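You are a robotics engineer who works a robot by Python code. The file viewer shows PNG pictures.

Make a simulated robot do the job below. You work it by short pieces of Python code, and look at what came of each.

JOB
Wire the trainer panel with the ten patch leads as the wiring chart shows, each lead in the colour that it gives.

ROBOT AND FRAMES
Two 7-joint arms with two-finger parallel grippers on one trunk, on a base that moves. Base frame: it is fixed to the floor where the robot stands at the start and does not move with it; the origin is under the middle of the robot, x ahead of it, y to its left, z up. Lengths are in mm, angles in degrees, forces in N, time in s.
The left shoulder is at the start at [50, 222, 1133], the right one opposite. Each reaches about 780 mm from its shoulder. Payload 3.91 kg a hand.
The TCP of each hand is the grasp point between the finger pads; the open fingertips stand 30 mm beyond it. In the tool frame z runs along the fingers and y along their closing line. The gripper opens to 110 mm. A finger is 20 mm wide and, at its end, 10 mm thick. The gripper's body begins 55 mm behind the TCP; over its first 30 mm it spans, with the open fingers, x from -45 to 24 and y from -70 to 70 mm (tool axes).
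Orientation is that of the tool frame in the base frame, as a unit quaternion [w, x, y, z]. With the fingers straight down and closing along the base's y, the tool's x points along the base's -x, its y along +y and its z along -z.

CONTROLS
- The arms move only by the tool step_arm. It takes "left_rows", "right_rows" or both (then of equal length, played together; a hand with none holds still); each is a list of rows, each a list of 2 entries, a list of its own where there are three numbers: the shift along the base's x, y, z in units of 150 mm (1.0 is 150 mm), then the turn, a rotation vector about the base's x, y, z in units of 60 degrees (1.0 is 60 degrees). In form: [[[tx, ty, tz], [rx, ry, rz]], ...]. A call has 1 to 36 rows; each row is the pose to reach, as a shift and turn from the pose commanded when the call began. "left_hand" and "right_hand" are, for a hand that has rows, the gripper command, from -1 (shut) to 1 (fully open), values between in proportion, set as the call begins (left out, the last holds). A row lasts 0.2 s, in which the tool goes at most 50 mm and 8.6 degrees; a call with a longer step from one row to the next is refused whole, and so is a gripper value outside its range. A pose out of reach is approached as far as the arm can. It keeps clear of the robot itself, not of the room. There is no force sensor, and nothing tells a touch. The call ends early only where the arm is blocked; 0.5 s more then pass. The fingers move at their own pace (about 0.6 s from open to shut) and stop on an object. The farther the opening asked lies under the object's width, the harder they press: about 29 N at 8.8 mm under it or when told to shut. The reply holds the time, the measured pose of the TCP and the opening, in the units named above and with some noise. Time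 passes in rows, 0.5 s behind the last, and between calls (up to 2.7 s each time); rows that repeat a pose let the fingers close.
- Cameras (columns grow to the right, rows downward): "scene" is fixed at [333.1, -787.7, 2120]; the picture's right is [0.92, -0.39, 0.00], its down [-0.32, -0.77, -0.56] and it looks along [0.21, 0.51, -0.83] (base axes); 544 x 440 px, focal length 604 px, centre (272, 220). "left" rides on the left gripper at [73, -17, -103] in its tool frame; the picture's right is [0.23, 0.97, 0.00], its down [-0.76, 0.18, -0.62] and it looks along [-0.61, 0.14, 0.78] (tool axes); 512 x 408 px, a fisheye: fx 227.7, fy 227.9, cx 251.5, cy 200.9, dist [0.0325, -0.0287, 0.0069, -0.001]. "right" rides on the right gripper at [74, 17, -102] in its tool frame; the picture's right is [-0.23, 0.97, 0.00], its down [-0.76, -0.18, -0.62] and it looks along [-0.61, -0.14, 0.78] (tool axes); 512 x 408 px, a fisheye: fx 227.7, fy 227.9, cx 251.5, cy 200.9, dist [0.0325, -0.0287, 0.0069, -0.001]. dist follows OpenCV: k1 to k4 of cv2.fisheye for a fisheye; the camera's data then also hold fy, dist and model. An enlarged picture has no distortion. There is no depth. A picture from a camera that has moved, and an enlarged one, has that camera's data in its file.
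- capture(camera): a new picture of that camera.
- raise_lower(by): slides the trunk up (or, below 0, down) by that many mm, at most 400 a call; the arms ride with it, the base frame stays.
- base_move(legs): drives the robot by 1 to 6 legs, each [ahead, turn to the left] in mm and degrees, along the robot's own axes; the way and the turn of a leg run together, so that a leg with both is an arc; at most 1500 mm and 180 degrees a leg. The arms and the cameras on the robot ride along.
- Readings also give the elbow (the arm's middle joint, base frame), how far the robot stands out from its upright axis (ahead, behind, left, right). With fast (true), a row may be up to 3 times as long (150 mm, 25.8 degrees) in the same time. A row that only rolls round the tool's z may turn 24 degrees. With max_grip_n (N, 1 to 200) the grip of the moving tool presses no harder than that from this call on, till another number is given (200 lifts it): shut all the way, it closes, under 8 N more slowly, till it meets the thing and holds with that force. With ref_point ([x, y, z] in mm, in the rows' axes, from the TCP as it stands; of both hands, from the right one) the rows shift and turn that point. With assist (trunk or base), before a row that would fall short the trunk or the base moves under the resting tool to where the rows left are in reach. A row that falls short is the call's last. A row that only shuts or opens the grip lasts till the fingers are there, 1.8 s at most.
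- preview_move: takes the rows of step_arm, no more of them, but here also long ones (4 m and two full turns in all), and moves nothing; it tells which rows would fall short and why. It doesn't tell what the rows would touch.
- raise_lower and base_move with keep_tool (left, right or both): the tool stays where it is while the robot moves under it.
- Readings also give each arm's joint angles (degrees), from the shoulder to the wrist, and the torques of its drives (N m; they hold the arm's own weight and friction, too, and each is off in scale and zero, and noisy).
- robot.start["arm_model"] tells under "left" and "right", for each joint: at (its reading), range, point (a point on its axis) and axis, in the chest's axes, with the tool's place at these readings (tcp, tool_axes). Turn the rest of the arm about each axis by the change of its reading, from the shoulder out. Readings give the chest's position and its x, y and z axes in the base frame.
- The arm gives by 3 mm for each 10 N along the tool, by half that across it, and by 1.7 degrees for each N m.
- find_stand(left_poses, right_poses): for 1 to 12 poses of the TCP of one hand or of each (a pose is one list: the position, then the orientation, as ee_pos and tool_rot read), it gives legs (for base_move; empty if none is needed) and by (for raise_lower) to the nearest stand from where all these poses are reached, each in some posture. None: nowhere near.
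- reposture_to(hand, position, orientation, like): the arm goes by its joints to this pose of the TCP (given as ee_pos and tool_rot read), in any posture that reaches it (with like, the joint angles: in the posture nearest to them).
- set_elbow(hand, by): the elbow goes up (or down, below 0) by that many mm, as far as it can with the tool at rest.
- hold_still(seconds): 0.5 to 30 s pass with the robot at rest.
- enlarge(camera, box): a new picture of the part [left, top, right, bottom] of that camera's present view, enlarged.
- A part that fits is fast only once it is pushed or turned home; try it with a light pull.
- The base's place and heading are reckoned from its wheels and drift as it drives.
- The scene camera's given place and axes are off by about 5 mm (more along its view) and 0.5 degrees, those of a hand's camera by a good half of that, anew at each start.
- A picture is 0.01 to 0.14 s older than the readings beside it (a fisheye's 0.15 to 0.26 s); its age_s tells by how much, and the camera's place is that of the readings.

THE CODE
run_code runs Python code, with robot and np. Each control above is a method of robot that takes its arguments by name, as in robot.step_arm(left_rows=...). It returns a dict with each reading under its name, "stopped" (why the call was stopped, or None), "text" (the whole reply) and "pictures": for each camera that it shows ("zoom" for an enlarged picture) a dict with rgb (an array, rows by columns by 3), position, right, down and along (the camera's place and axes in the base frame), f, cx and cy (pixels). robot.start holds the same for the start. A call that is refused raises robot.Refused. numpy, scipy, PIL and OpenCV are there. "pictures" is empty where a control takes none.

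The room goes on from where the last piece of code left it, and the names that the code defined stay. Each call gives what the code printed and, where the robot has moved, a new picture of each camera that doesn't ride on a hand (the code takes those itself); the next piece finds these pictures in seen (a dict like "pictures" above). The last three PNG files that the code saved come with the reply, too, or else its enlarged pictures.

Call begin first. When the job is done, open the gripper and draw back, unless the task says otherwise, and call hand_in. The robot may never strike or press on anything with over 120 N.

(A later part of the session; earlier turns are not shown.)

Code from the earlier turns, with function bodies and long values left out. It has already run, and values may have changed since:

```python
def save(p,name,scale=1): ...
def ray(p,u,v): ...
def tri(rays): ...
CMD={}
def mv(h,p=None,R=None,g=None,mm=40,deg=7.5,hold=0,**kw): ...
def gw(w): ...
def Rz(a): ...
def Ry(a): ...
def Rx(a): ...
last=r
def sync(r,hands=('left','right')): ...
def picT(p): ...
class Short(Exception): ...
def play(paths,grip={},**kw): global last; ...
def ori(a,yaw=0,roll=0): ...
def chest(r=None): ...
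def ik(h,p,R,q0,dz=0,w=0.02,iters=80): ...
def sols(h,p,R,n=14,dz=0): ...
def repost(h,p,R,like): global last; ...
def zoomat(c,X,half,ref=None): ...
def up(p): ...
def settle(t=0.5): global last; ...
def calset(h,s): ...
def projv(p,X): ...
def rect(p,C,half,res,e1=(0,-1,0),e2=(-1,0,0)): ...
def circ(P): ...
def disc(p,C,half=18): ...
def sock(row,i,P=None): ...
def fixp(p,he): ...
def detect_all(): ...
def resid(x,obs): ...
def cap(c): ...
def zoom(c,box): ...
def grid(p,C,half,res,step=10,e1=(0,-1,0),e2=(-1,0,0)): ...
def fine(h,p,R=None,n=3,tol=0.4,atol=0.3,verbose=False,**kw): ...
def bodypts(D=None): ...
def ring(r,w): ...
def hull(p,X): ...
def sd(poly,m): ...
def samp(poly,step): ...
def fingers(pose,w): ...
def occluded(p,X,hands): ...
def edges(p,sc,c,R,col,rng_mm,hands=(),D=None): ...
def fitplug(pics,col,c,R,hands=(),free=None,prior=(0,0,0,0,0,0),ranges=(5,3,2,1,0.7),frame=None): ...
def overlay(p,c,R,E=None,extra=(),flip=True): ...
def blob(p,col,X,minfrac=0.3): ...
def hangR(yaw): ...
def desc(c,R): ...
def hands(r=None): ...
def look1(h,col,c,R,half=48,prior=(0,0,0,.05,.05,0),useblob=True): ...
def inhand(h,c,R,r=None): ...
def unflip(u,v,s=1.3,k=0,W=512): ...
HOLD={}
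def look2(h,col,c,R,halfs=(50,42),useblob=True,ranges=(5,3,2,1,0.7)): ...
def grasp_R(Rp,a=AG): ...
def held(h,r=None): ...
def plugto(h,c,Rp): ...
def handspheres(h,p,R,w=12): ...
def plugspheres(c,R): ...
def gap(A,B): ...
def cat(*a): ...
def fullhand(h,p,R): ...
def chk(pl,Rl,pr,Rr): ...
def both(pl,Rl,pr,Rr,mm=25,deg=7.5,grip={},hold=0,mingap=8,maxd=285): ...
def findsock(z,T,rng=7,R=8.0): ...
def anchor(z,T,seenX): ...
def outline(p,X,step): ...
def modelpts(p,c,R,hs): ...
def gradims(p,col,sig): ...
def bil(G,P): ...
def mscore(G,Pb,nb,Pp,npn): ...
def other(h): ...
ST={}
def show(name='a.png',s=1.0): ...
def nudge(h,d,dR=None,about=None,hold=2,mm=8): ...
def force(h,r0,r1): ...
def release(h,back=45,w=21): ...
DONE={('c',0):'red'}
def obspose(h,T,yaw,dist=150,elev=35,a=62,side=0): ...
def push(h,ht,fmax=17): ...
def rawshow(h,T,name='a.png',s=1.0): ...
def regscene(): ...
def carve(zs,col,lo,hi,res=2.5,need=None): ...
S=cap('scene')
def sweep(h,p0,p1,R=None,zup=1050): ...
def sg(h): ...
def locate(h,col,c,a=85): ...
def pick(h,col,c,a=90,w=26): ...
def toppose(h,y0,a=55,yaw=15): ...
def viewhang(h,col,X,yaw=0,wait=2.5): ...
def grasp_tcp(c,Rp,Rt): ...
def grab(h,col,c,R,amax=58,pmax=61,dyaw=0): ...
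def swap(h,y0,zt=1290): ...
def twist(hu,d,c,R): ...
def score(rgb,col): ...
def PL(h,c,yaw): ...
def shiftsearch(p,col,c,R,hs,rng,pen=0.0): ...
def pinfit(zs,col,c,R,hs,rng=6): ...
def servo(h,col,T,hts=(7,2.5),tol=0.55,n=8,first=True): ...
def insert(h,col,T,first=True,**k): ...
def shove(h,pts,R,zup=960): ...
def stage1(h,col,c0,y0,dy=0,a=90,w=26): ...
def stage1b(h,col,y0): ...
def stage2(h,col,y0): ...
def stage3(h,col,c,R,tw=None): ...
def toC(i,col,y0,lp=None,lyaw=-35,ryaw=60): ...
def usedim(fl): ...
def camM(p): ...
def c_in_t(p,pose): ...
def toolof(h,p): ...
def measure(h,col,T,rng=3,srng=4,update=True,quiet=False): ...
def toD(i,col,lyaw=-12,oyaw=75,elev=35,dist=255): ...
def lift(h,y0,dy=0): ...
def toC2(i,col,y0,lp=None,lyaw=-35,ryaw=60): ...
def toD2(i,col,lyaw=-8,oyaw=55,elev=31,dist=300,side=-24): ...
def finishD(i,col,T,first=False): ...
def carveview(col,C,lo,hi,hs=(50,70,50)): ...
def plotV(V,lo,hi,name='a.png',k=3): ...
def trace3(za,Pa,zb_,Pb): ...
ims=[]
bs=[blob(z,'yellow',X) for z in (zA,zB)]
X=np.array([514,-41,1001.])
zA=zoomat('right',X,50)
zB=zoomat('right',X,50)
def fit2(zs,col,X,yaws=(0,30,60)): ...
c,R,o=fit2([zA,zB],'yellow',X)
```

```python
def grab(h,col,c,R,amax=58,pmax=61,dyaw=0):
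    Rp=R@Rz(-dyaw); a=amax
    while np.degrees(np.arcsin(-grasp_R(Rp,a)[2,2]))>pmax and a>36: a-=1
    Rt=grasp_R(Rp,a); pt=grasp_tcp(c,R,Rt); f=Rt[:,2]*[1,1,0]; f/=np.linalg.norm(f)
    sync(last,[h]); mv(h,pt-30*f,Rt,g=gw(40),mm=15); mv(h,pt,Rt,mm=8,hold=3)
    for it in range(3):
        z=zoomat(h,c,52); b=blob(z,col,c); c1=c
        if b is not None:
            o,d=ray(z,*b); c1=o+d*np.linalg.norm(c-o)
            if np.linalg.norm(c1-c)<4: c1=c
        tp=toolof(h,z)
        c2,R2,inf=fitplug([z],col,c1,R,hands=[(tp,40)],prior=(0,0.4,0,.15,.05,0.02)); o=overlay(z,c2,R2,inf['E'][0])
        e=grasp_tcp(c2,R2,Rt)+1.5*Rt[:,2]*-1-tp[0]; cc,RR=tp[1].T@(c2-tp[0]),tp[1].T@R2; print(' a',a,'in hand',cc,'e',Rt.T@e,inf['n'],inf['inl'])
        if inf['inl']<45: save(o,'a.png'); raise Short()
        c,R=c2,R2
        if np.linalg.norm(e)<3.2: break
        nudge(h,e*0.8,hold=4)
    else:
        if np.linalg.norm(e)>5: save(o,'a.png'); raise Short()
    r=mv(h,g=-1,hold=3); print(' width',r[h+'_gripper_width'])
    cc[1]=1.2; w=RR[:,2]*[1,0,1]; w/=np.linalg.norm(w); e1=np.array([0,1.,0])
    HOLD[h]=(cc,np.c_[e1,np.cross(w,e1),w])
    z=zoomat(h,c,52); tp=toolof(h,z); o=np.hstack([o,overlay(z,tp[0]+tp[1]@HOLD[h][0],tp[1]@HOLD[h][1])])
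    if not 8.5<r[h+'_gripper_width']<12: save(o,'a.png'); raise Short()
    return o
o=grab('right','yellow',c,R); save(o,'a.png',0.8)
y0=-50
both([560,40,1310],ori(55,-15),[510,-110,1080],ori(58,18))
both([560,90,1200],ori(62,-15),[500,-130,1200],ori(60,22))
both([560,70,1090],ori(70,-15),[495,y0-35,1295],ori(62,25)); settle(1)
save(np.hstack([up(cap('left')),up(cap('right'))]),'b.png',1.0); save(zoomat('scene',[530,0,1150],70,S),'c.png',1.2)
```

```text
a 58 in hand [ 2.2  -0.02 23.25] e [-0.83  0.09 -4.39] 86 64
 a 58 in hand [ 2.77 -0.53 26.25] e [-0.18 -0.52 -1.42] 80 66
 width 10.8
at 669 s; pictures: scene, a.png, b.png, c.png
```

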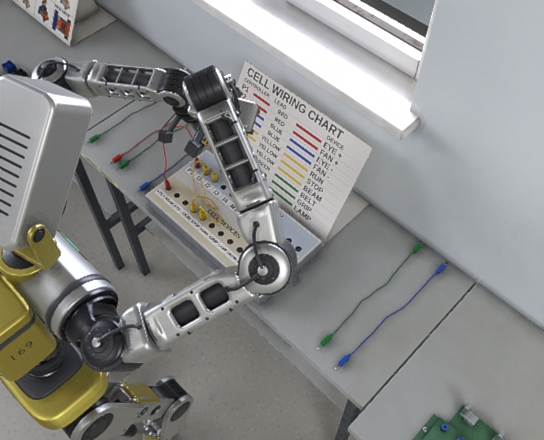

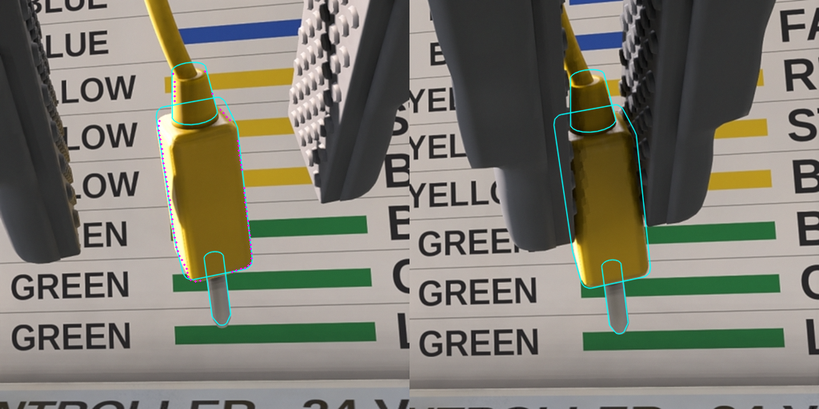

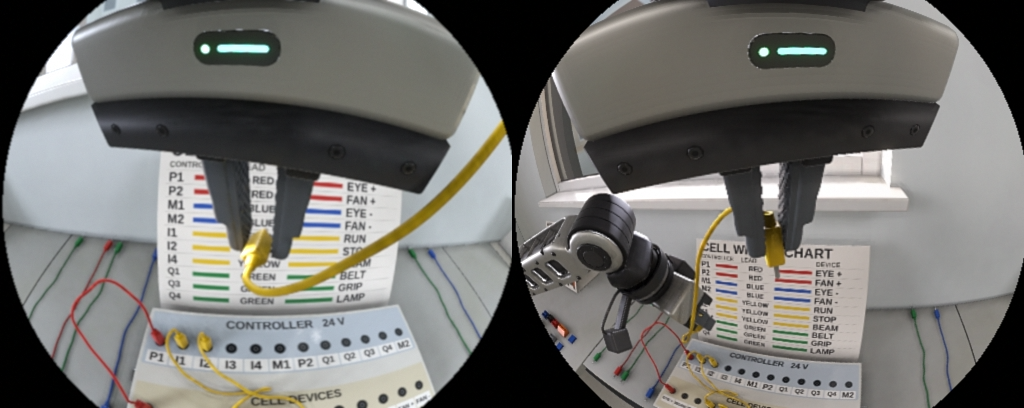

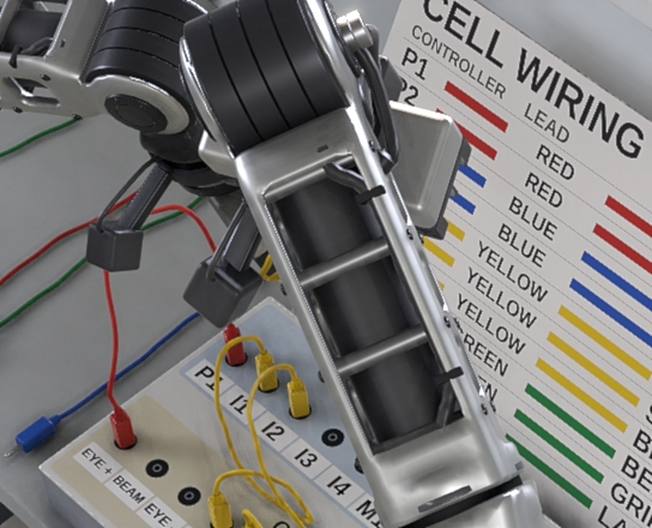

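```python
mv('left',[555,50,1075],mm=10); mv('left',g=gw(70),hold=4); HOLD['left']=None
mv('left',[500,100,1090],ori(62,-20),mm=20); mv('left',[440,50,1040],ori(55,-35),mm=20); settle(5)
X=np.array([505,-45,1010.]); zA=zoomat('left',X,60); zB=zoomat('right',X,42)
save(np.hstack([up(zA),up(zB)]),'a.png',1)
```

```text
at 682 s; pictures: scene, a.png
```

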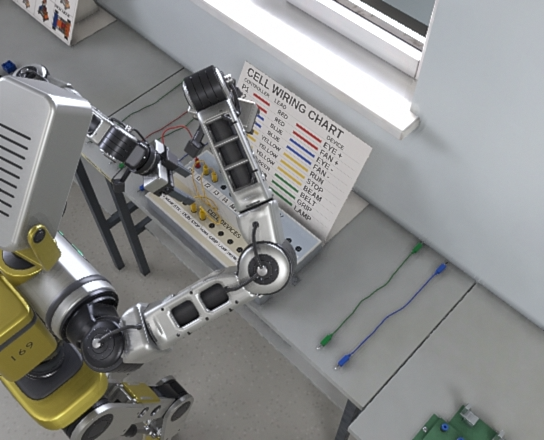

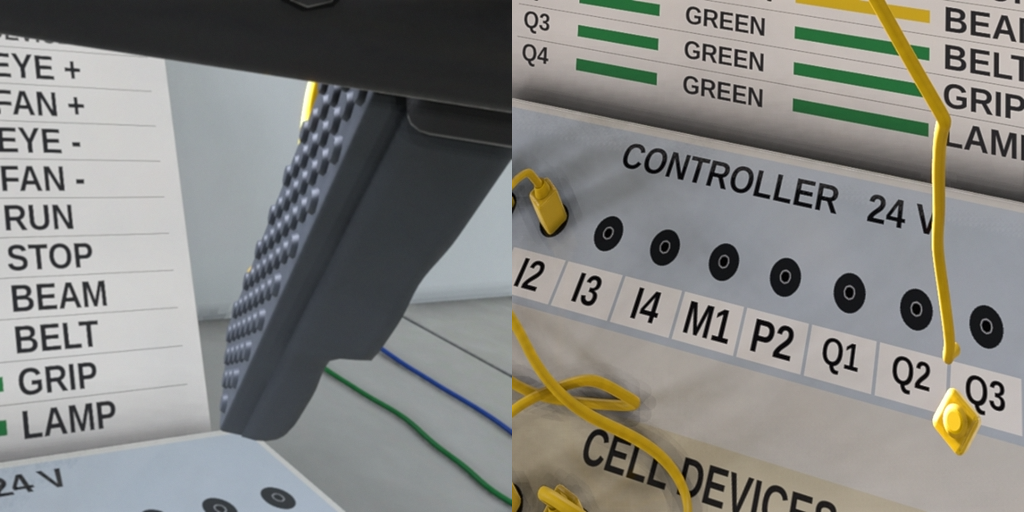

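```python
mv('left',[425,-20,1035],ori(55,-15),g=gw(90),mm=20); settle(3); ims=[]
for i in range(3):
    zA=zoomat('left',X,60); zB=zoomat('right',X,42); ims.append(np.vstack([up(zA),up(zB)])); settle(0.5)
save(np.hstack(ims),'a.png',0.8)
```

```text
at 691 s; pictures: scene, a.png
```

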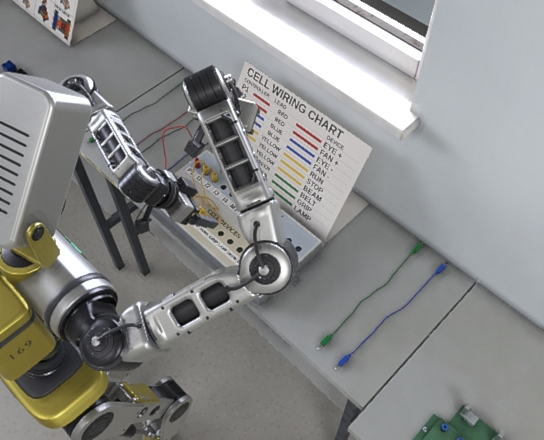

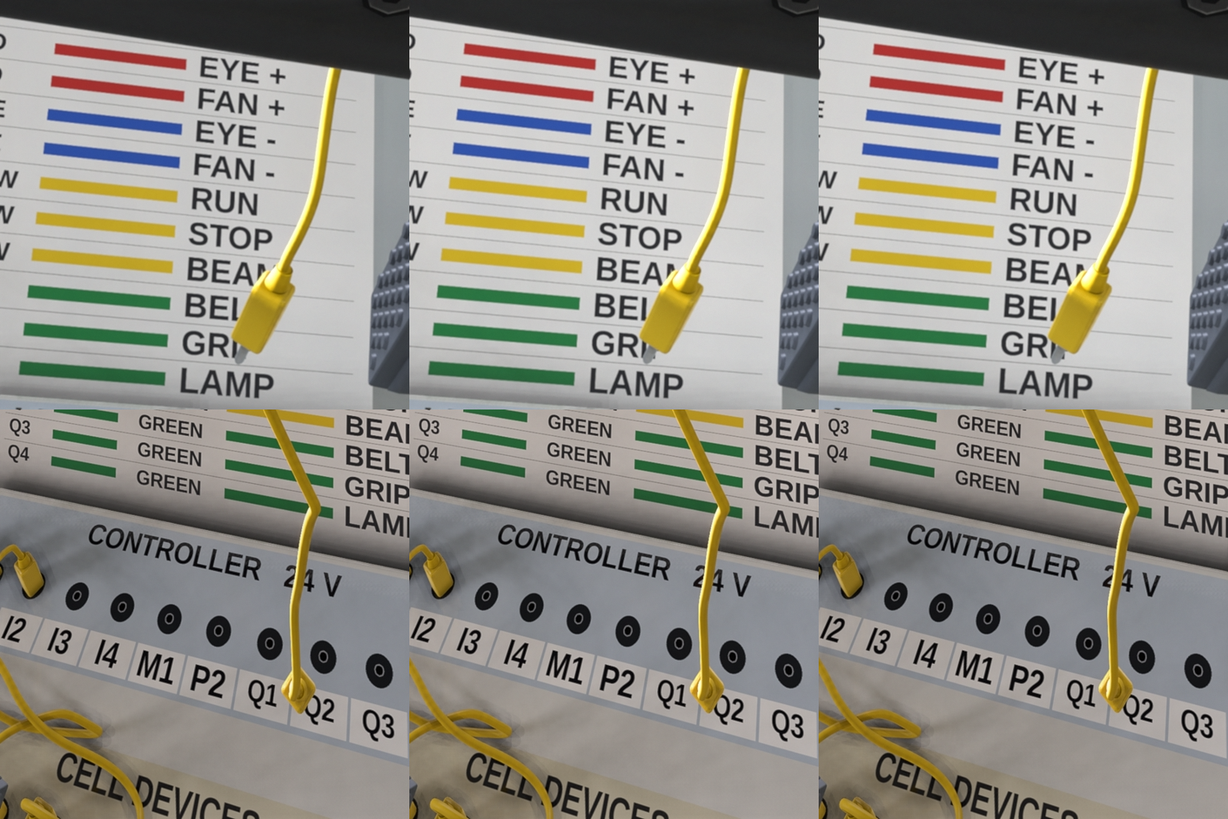

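```python
zs=[zA,zB]; bs=[blob(z,'yellow',X,0.15) for z in zs]; X,e=tri([ray(z,*b) for z,b in zip(zs,bs)]); print(X,e)
zs=[anchor(z,X,ray(z,*b)[0]+ray(z,*b)[1]*np.linalg.norm(X-z['position'])) for z,b in zip(zs,bs)]; best=None
for y in (-45,-15,15):
    c,R,inf=fitplug(zs,'yellow',X,Ry(-22)@Rx(14)@hangR(y),prior=(0,0,0,.005,.005,0.002)); print(desc(c,R),inf['n'],inf['inl'])
    if best is None or inf['inl']>best[2]: best=(c,R,inf['inl'])
c,R,_=best; save(np.hstack([overlay(z,c,R) for z in zs]),'a.png',1)
```

```text
[528.14 -77.68 965.5 ] [0.72, 0.72]
c [528.17 -77.58 965.58] tip [538.24 -75.1  939.58] tilt [21.07  5.08] yaw -26.7 151 100
c [528.15 -77.58 965.64] tip [538.23 -75.03 939.65] tilt [21.12  5.24] yaw -26.8 147 99
c [528.17 -77.58 965.58] tip [538.24 -75.1  939.57] tilt [21.08  5.09] yaw 59.0 151 100
at 691 s; pictures: a.png
```

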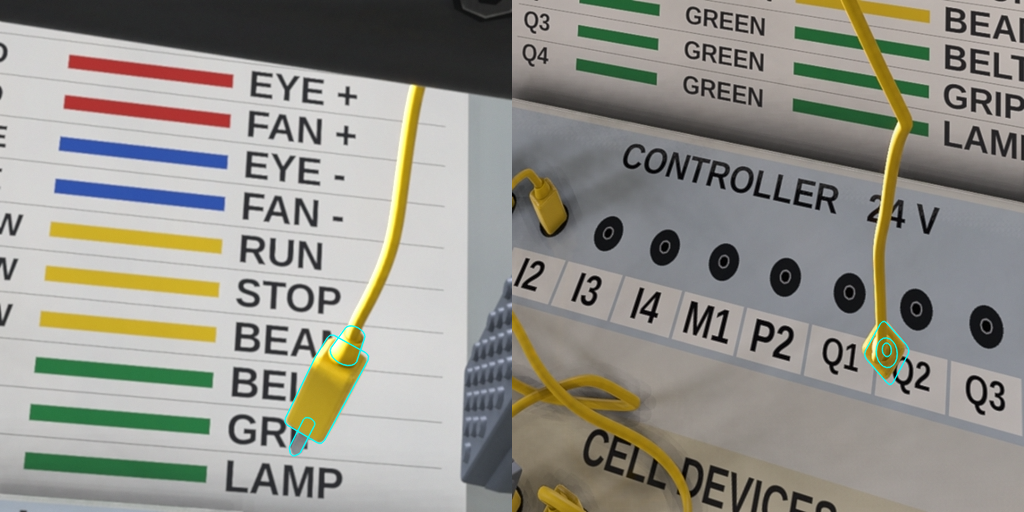

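```python
print(desc(c,R)); o=grab('left','yellow',c,R); save(o,'c.png',0.8)
T=sock('c',4)+[0,0,1]; y=T[1]; y0=-50
mv('left',*PL('left',[490,-50,1000],-27),mm=15)
both(*PL('left',[450,0,1020],-25),*PL('right',[560,-120,1200],55),maxd=310)
both(*PL('left',[430,20,1020],-35),*PL('right',[595,-90,1080],60))
both(*PL('left',[430,20,1010],-35),*PL('right',[595,y-40,960],60))
both(*PL('left',[445,y-36,995],-35),*PL('right',T+[0,0,75],60),mm=20)
mv('right',*PL('right',T+[0,0,43],60),mm=12); settle(0.7)
save(np.hstack([up(cap('left')),up(cap('right'))]),'b.png',1.0)
T,off,R=measure('right','yellow',T,7,7); show('a.png',1.0)
```

```text
c [528.17 -77.58 965.58] tip [538.24 -75.1  939.58] tilt [21.07  5.08] yaw -26.7
 a 58 in hand [ 3.7   0.62 27.09] e [ 0.81  0.52 -0.64] 93 80
 width 10.8
sock [590.21  56.72 847.41] [(0.59, 0.7), (0.45, 0.62)] off [ 2.81 -1.52 12.84] tilt [-0.3 -3. ] 90 0.08 hold [ 1.46  1.25 28.39]
at 705 s; pictures: scene, c.png, b.png, a.png
```

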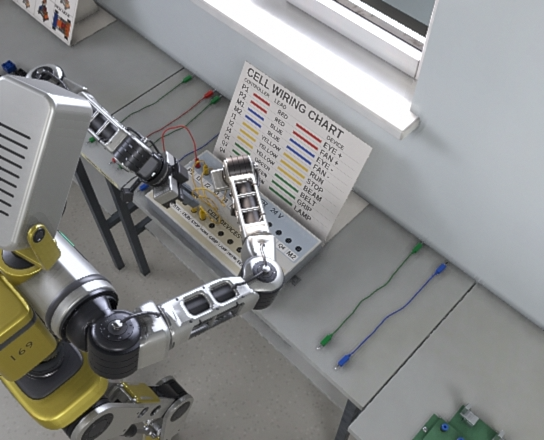

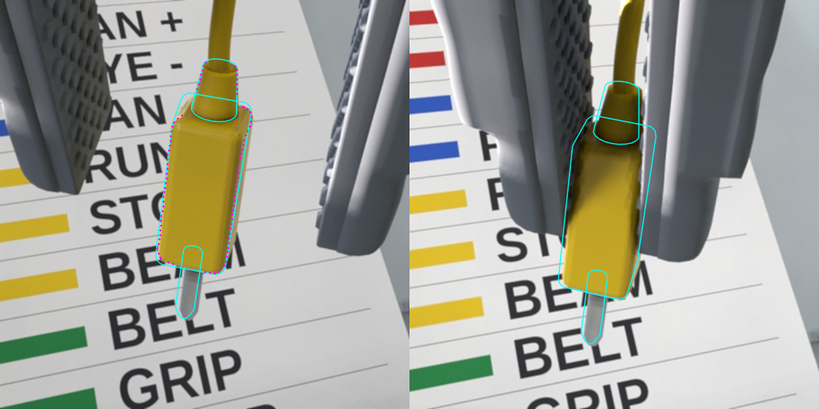

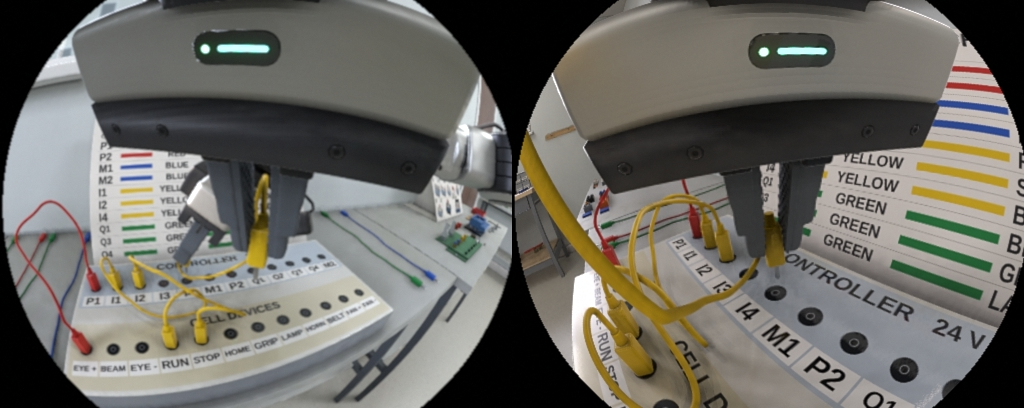

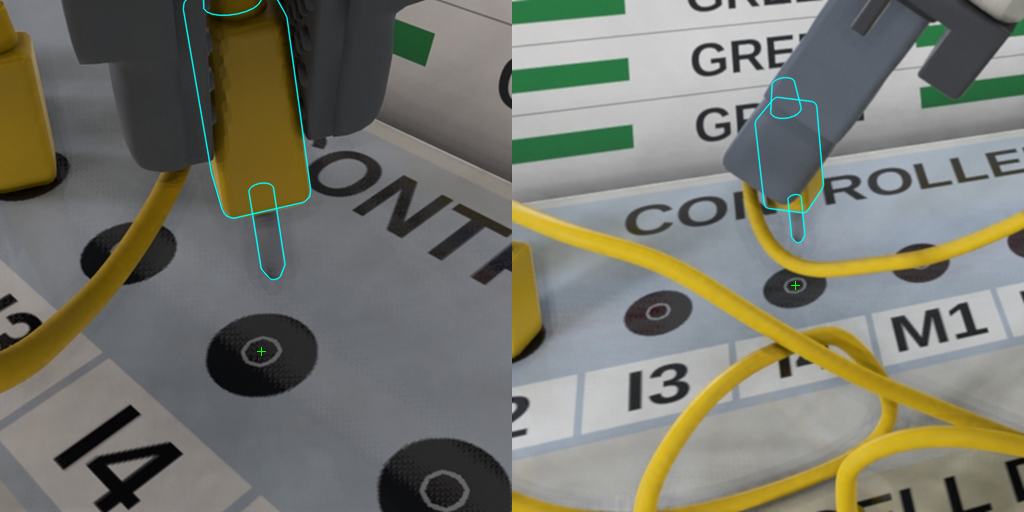

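```python
T,ok=insert('right','yellow',T,first=False)
```

```text
sock [590.07  56.66 847.56] [(0.61, 0.74), (0.45, 0.65)] off [ 2.92 -1.5  12.67] tilt [-0.34 -3.18] 90 0.07 hold [ 1.43  1.28 28.42]
sock [590.51  56.52 846.2 ] [(0.51, 0.77), (0.51, 0.08)] off [0.43 0.15 7.61] tilt [ 0.11 -0.08] 86 0.27 hold [ 1.58  1.34 27.96]
poor view
at 706 s; pictures: scene, a.png
```

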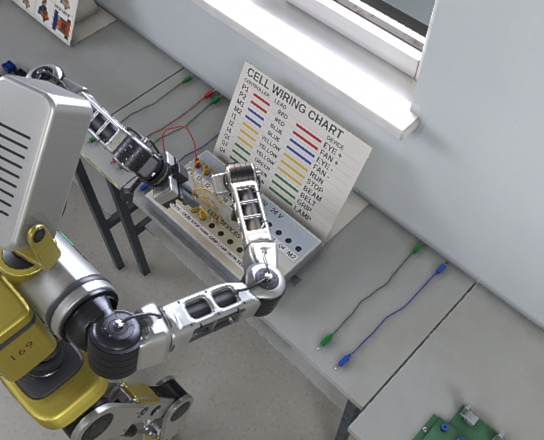

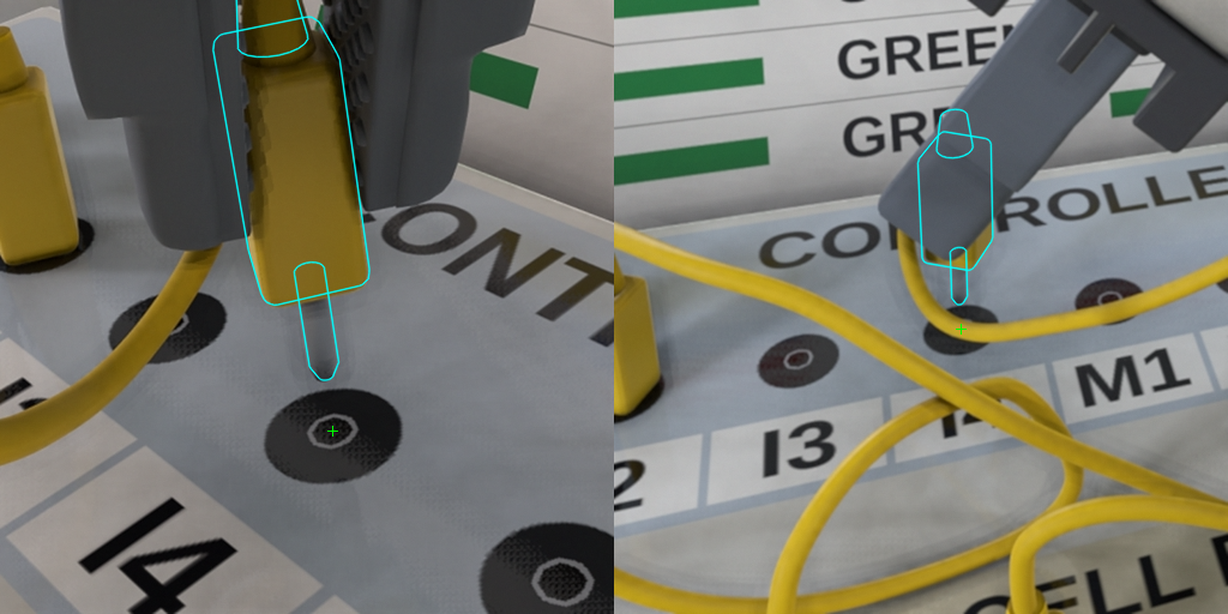

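```python
nudge('right',np.array([0,0,2.6])-ST['off'])
T,ok=insert('right','yellow',T,first=False,hts=(2.5,))
```

```text
sock [590.32  56.7  847.15] [(0.55, 0.77), (0.41, 0.3)] off [0.28 0.4  2.22] tilt [0.27 0.4 ] 71 0.22 hold [ 2.09  1.56 26.99]
sock [590.32  56.69 846.62] [(0.55, 0.68), (0.44, 0.22)] off [-0.4  -0.15  2.4 ] tilt [0.44 0.71] 76 0.14 hold [ 1.92  1.44 27.33]
4:4.1/3N 7:7.0/3N 10:8.0/4N 13:9.2/8N 16:11.3/8N 19:15.3/9N 22:15.3/12N 25:15.4/16N 28:15.7/20N lat [ 0.87 -1.02] [-1.73 -0.1 ] OK
at 715 s; pictures: scene, a.png
```

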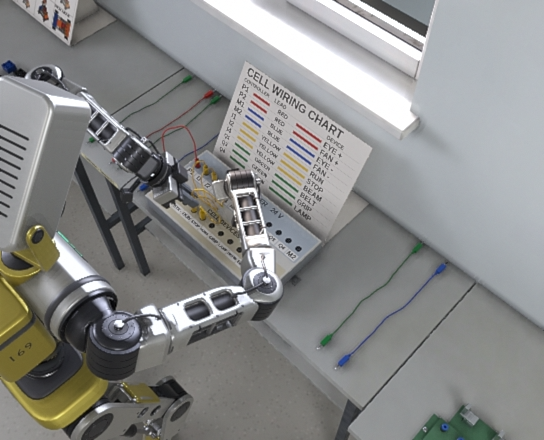

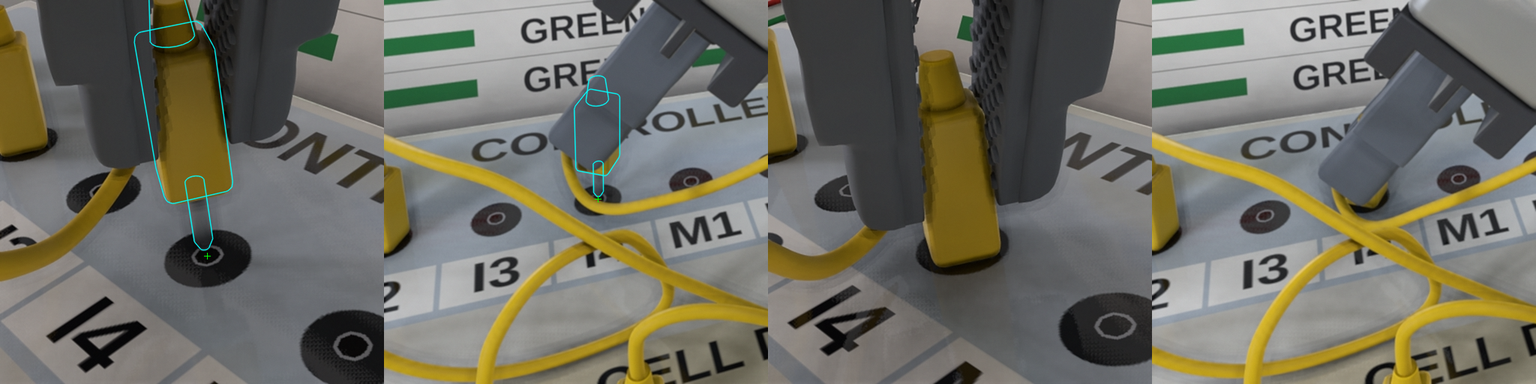

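```python
release('right',back=60); DONE[('c',4)]='yellow'; settle(1)
C=sock('c',4)+[0,0,22]
save(np.hstack([up(zoomat('right',C,42)),up(zoomat('left',C,42))]),'a.png',1.4)
```

```text
at 719 s; pictures: scene, a.png
```

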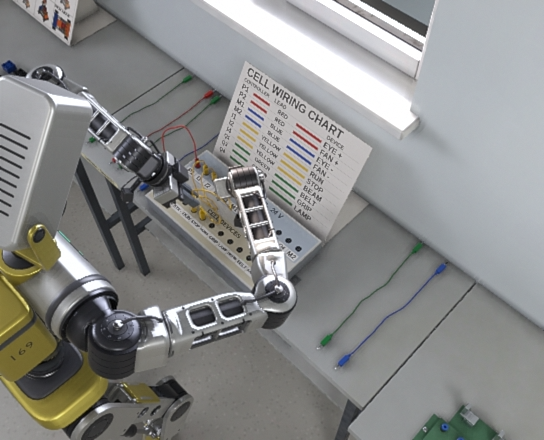

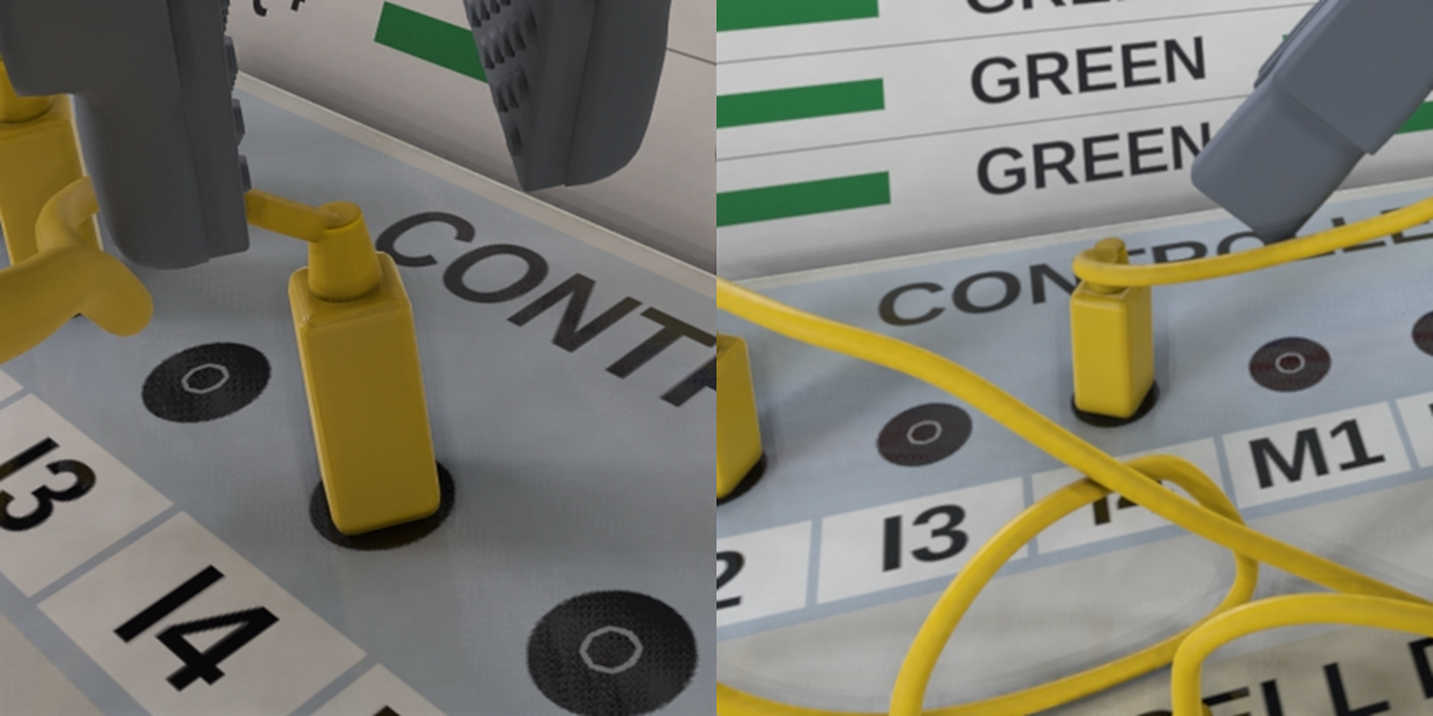

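```python
T=toD2(1,'yellow')
```

```text
[443.49  -9.56 944.05] (52.80331868319138, None)
STOPPED stopped in row 3 (right hand): the arm was blocked; the commanded pose is now the measured one
time: 722.2
left_ee_pos: [464.0, 29.3, 1026.9]
left_tool_rot: [0.272, 0.089, 0.957, -0.039]
left_gripper_width: 10.8
left_joint angles: [92.0, 32.6, -87.0, 124.7, 66.7, -74.9, 61.6]
left_joint torques: [10.93, 1.42, 5.33, -1.57, -0.05, -0.51, -0.02]
left_elbow: [245.4, 315.4, 1172.8]
right_ee_pos: [600.5, 25.9, 978.3]
right_tool_rot: [0.25, -0.611, 0.734, 0.156]
right_gripper_width: 20.9
right_joint angles: [75.8, 32.4, -76.6, 97.4, 69.8, -63.7, 7.9]
right_joint torques: [14.05, 4.58, 10.42, 1.38, 0.25, -0.41, -0.24]
right_elbow: [524.1, -361.7, 1108.6]
left joints allow a turn about the tool's z of: [260.0, -140.0]
right joints allow a turn about the tool's z of: [210.0, -170.0]
trunk travel left (down, up): [-407.0, 75.0]
robot x, y, heading: [99.4, -145.1, 22.8]
stands out: [561.0, 293.0, 424.0, 430.0]
chest position: [102.6, -143.1, 1165.0]
chest axes: [[0.9207, 0.3902, -0.0021], [-0.3902, 0.9207, -0.0009], [0.0016, 0.0017, 1.0]]
stopped in row 3 (right hand): the arm was blocked; the commanded pose is now the measured one
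Traceback (most recent call last):
  File "code100", line 2, in <module>
    T=toD2(1,'yellow')
  File "code75", line 9, in toD2
    both(*PL('left',T+[-35,0,130],lyaw),*CMD['right'],mm=15)
    ~~~~^^^^^^^^^^^^^^^^^^^^^^^^^^^^^^^^^^^^^^^^^^^^^^^^^^^^
  File "code36", line 7, in both
    return play({'left':a+[a[-1]]*hold,'right':b+[b[-1]]*hold},grip)
  File "code9", line 32, in play
    print('STOPPED',r['stopped']); print(r['text']); sync(r,paths.keys()); raise Short()
                                                                           ^^^^^^^^^^^^^
Short
at 722 s; pictures: scene
```

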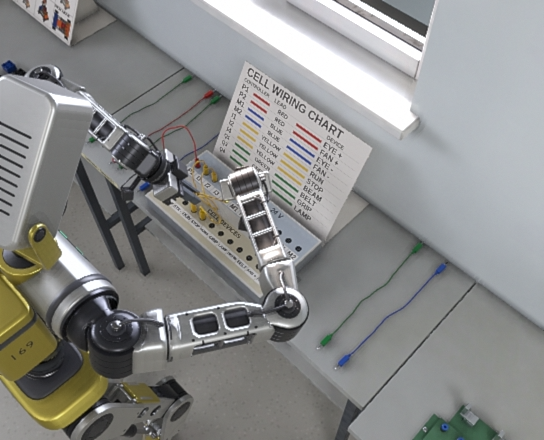

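```python
print(CMD['left'][0],CMD['right'][0])
save(np.hstack([up(cap('left')),up(cap('right'))]),'b.png',1.5); save(zoomat('scene',[510,-20,970],50,S),'c.png',1.7)
```

```text
[ 438.83   26.44 1026.9 ] [563.25 -29.81 978.3 ]
at 722 s; pictures: b.png, c.png
```

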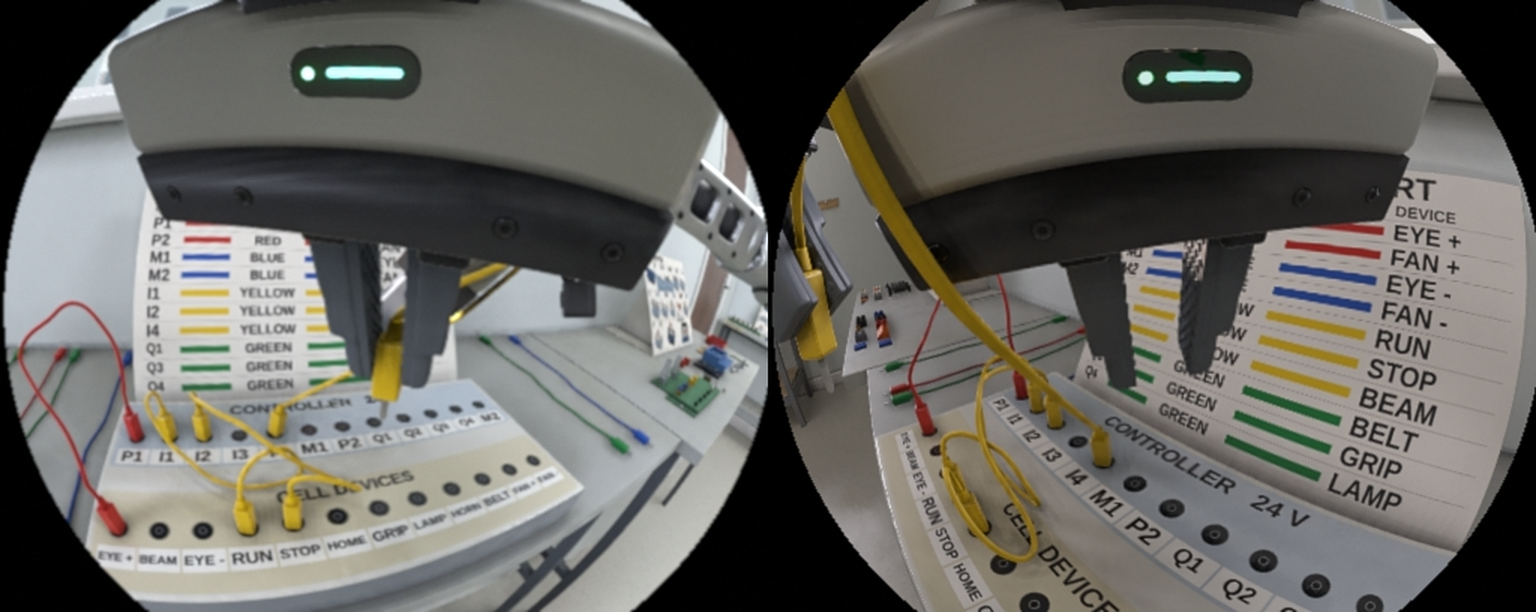

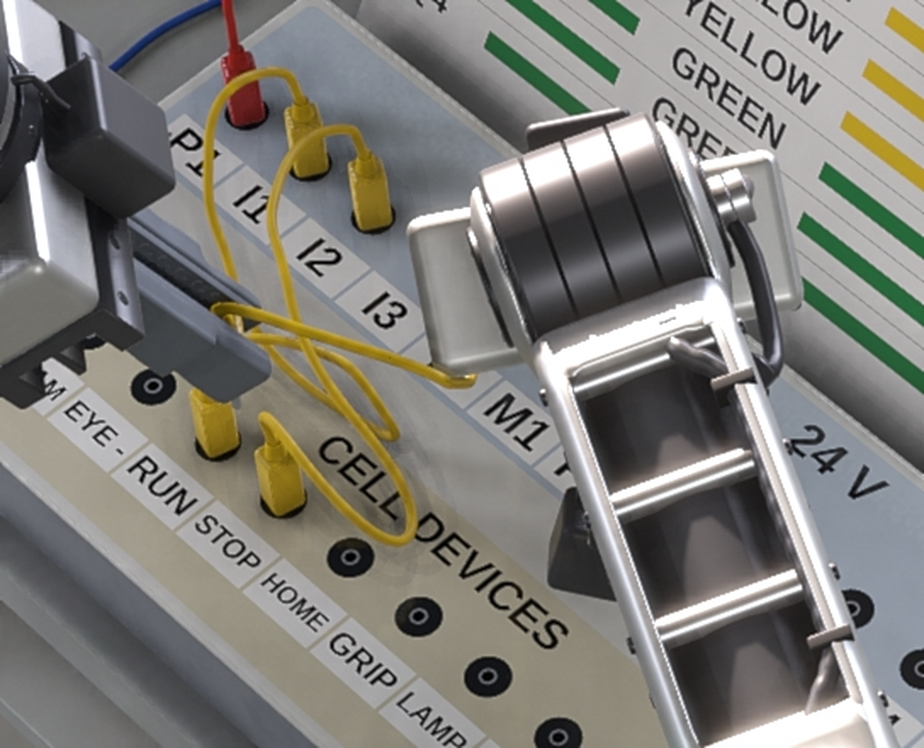

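```python
Rt=CMD['right'][1]
mv('right',CMD['right'][0]+25*Rt[:,2],mm=8,hold=1); z1_=zoomat('scene',[510,-20,970],50,S); print(last['right_joint torques'],last['left_joint torques'])
mv('right',CMD['right'][0]+12*Rt[:,2]-55*Rt[:,1],mm=8,hold=2); z2_=zoomat('scene',[510,-20,970],50,S); print(last['right_joint torques'])
save(np.hstack([z1_['rgb'],z2_['rgb']]),'c.png',1.3); save(np.hstack([up(cap('left')),up(cap('right'))]),'b.png',1.3)
```

```text
[11.32, 0.26, 7.51, 0.91, -0.01, 1.02, -0.04] [10.76, 0.7, 6.42, -1.17, -0.43, 0.4, 0.03]
[12.39, 0.85, 6.84, 1.32, -0.04, 0.89, 0.02]
at 726 s; pictures: scene, c.png, b.png
```

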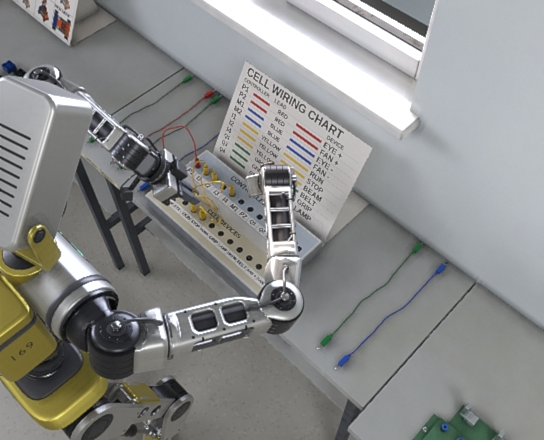

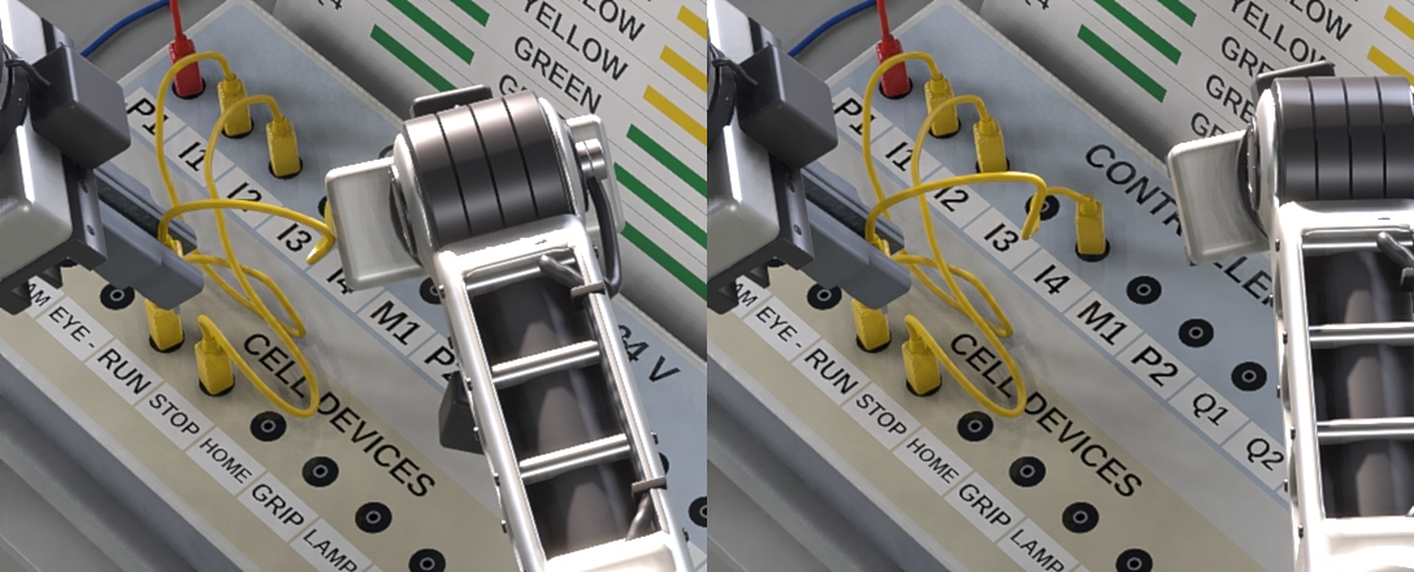

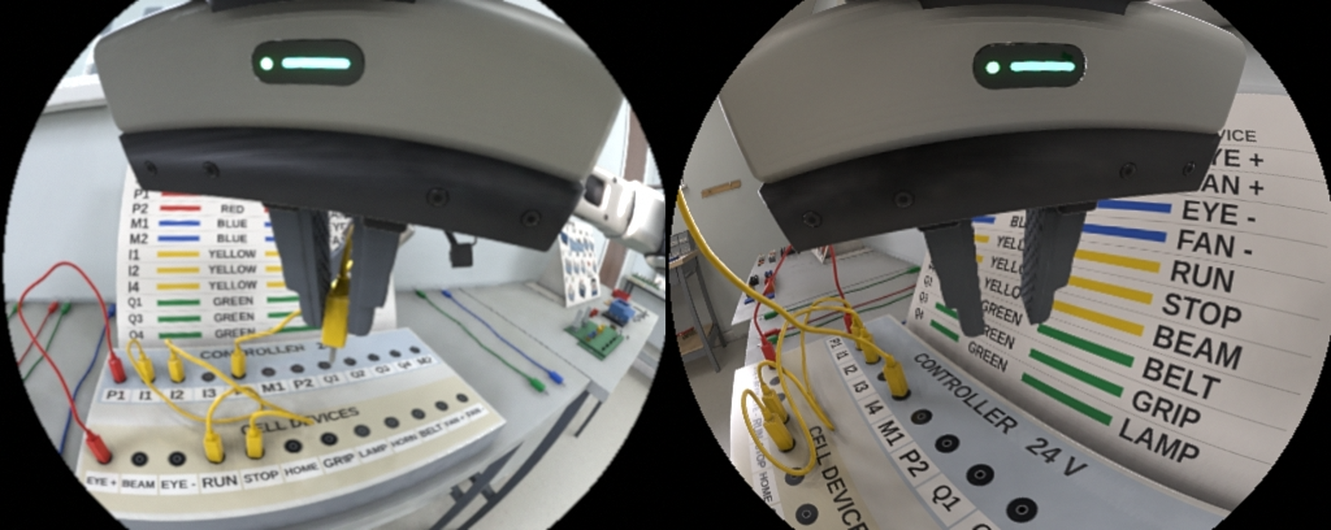

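```python
C=sock('c',4)+[0,0,15]; zc=zoomat('right',C,42)
mv('right',[600,-150,985],mm=20); mv('right',[470,-160,1060],ori(60,65),mm=20); settle(0.7)
cl,Rl=held('left'); zo=zoomat('left',cl,55); zs=zoomat('right',cl,42)
save(np.hstack([up(zc),overlay(zo,cl,Rl),overlay(zs,cl,Rl)]),'a.png',1)
```

```text
at 730 s; pictures: scene, a.png
```

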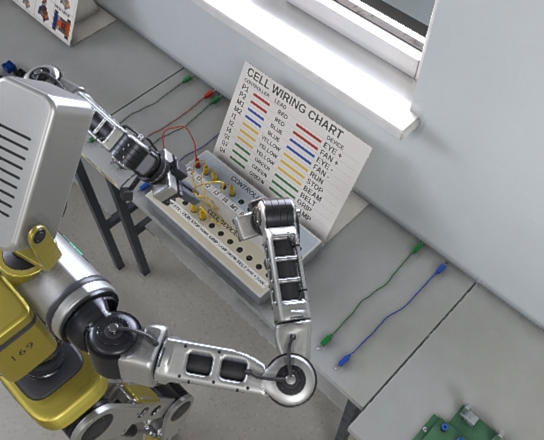

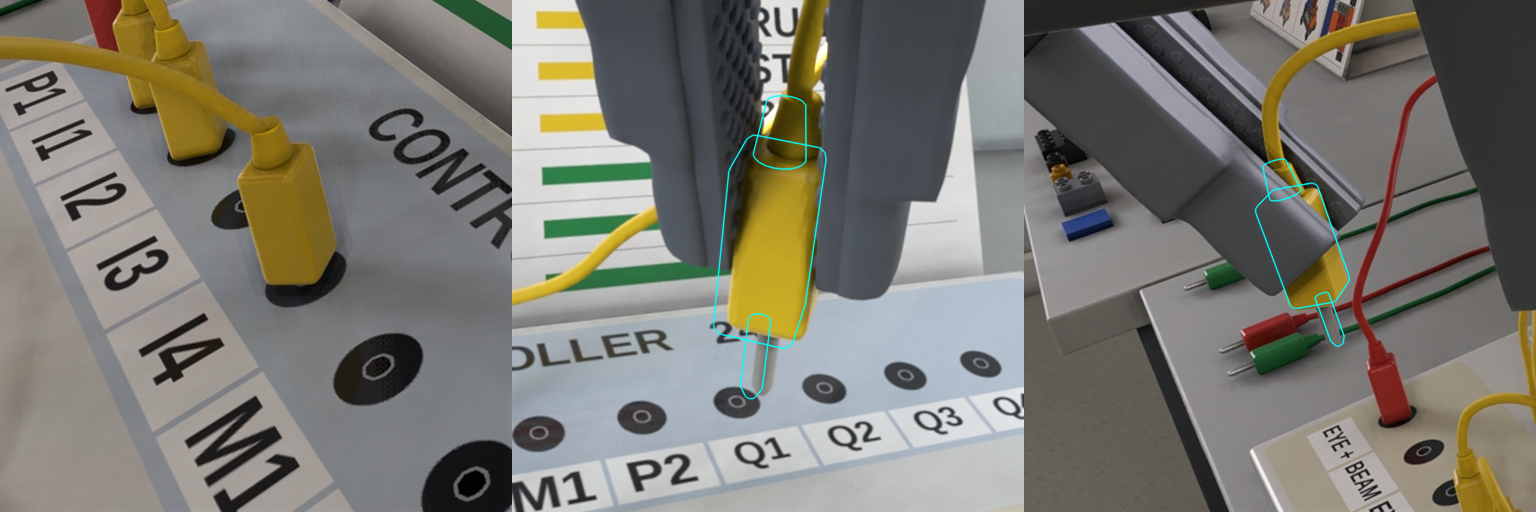

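```python
def toD2(i,col,lyaw=-8,oyaw=55,elev=31,dist=300,side=-24,away=True):
    T=sock('d',i)+[0,0,1]
    Rr=obspose('right',T,oyaw,dist=dist,elev=elev,side=side); print(Rr[0],chk(*PL('left',T+[0,0,28],lyaw),*Rr))
    y=min(CMD['right'][0][1]-70,Rr[0][1]-50)
    if away:
        mv('right',CMD['right'][0]-35*CMD['right'][1][:,1]+[0,-15,0],mm=12)
        mv('right',[CMD['right'][0][0],y-20,CMD['right'][0][2]+15],mm=18)
    both(*PL('left',T+[-35,0,130],lyaw),*CMD['right'],mm=15)
    both(*CMD['left'],[Rr[0][0],y,1000],Rr[1],mm=20)
    both(*PL('left',T+[-10,0,85],lyaw),*Rr,mm=15)
    both(*PL('left',T+[0,0,43],lyaw),*Rr,mm=12); settle(0.5)
    save(np.hstack([up(cap('left')),up(cap('right'))]),'b.png',1.0)
    T,off,R=measure('left',col,T,7,7); show('a.png',1.0); return T
T=toD2(1,'yellow',away=False)
```

```text
[443.49  -9.56 944.05] (52.80331868319138, None)
sock [485.19 159.07 844.99] [(0.58, 0.66), (0.6, 0.69)] off [-0.58 -0.74 16.55] tilt [-1.97  0.98] 78 -0.08 hold [ 3.41  0.47 26.02]
at 740 s; pictures: scene, b.png, a.png
```

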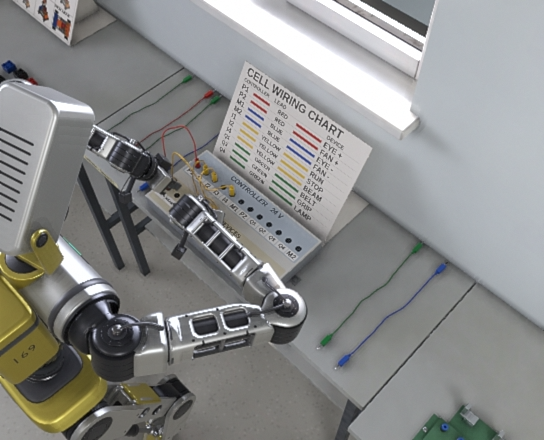

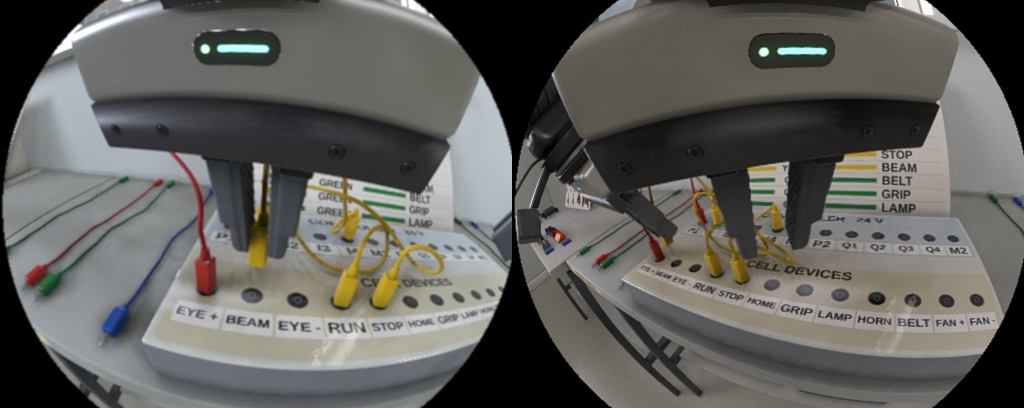

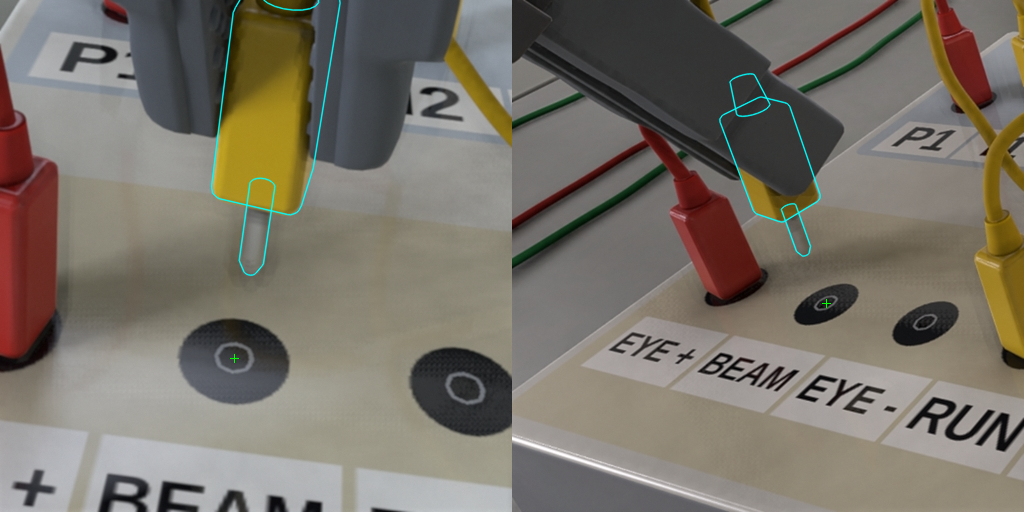

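```python
def checkview(C):
    save(np.hstack([up(cap('left')),up(cap('right'))]),'b.png',1.1); save(zoomat('scene',C,50,S),'c.png',1.3)
T,ok=insert('left','yellow',T,first=False)
if ok:
    release('left',back=30); DONE[('d',1)]='yellow'; mv('right',[440,-130,1040],ori(58,50),mm=20); settle(0.5); checkview([520,120,900])
```

```text
sock [485.14 159.03 845.07] [(0.58, 0.66), (0.58, 0.71)] off [-0.6  -0.69 16.53] tilt [-2.1   1.06] 77 -0.09 hold [ 3.41  0.45 25.97]
sock [485.6  159.63 844.94] [(0.65, 0.75), (0.6, 0.7)] off [ 0.12 -0.8   6.94] tilt [-0.7  -0.36] 83 -0.06 hold [ 2.93  0.68 27.2 ]
sock [484.46 158.89 844.41] [(0.62, 0.74), (0.6, 0.69)] off [ 0.12 -0.64  2.62] tilt [ 0.11 -0.93] 61 -0.07 hold [ 3.1   0.78 26.96]
sock [484.6  159.03 844.46] [(0.65, 0.68), (0.58, 0.69)] off [ 0.02 -0.53  2.43] tilt [ 0.01 -1.11] 62 -0.06 hold [ 3.03  0.91 27.16]
4:3.1/2N 7:4.3/3N 10:8.4/4N 13:8.3/7N 16:12.1/8N 19:13.2/9N 22:13.3/14N 25:13.4/20N lat [0.57 0.84] [ 0.6  -3.11] OK
at 754 s; pictures: scene, a.png, b.png, c.png
```

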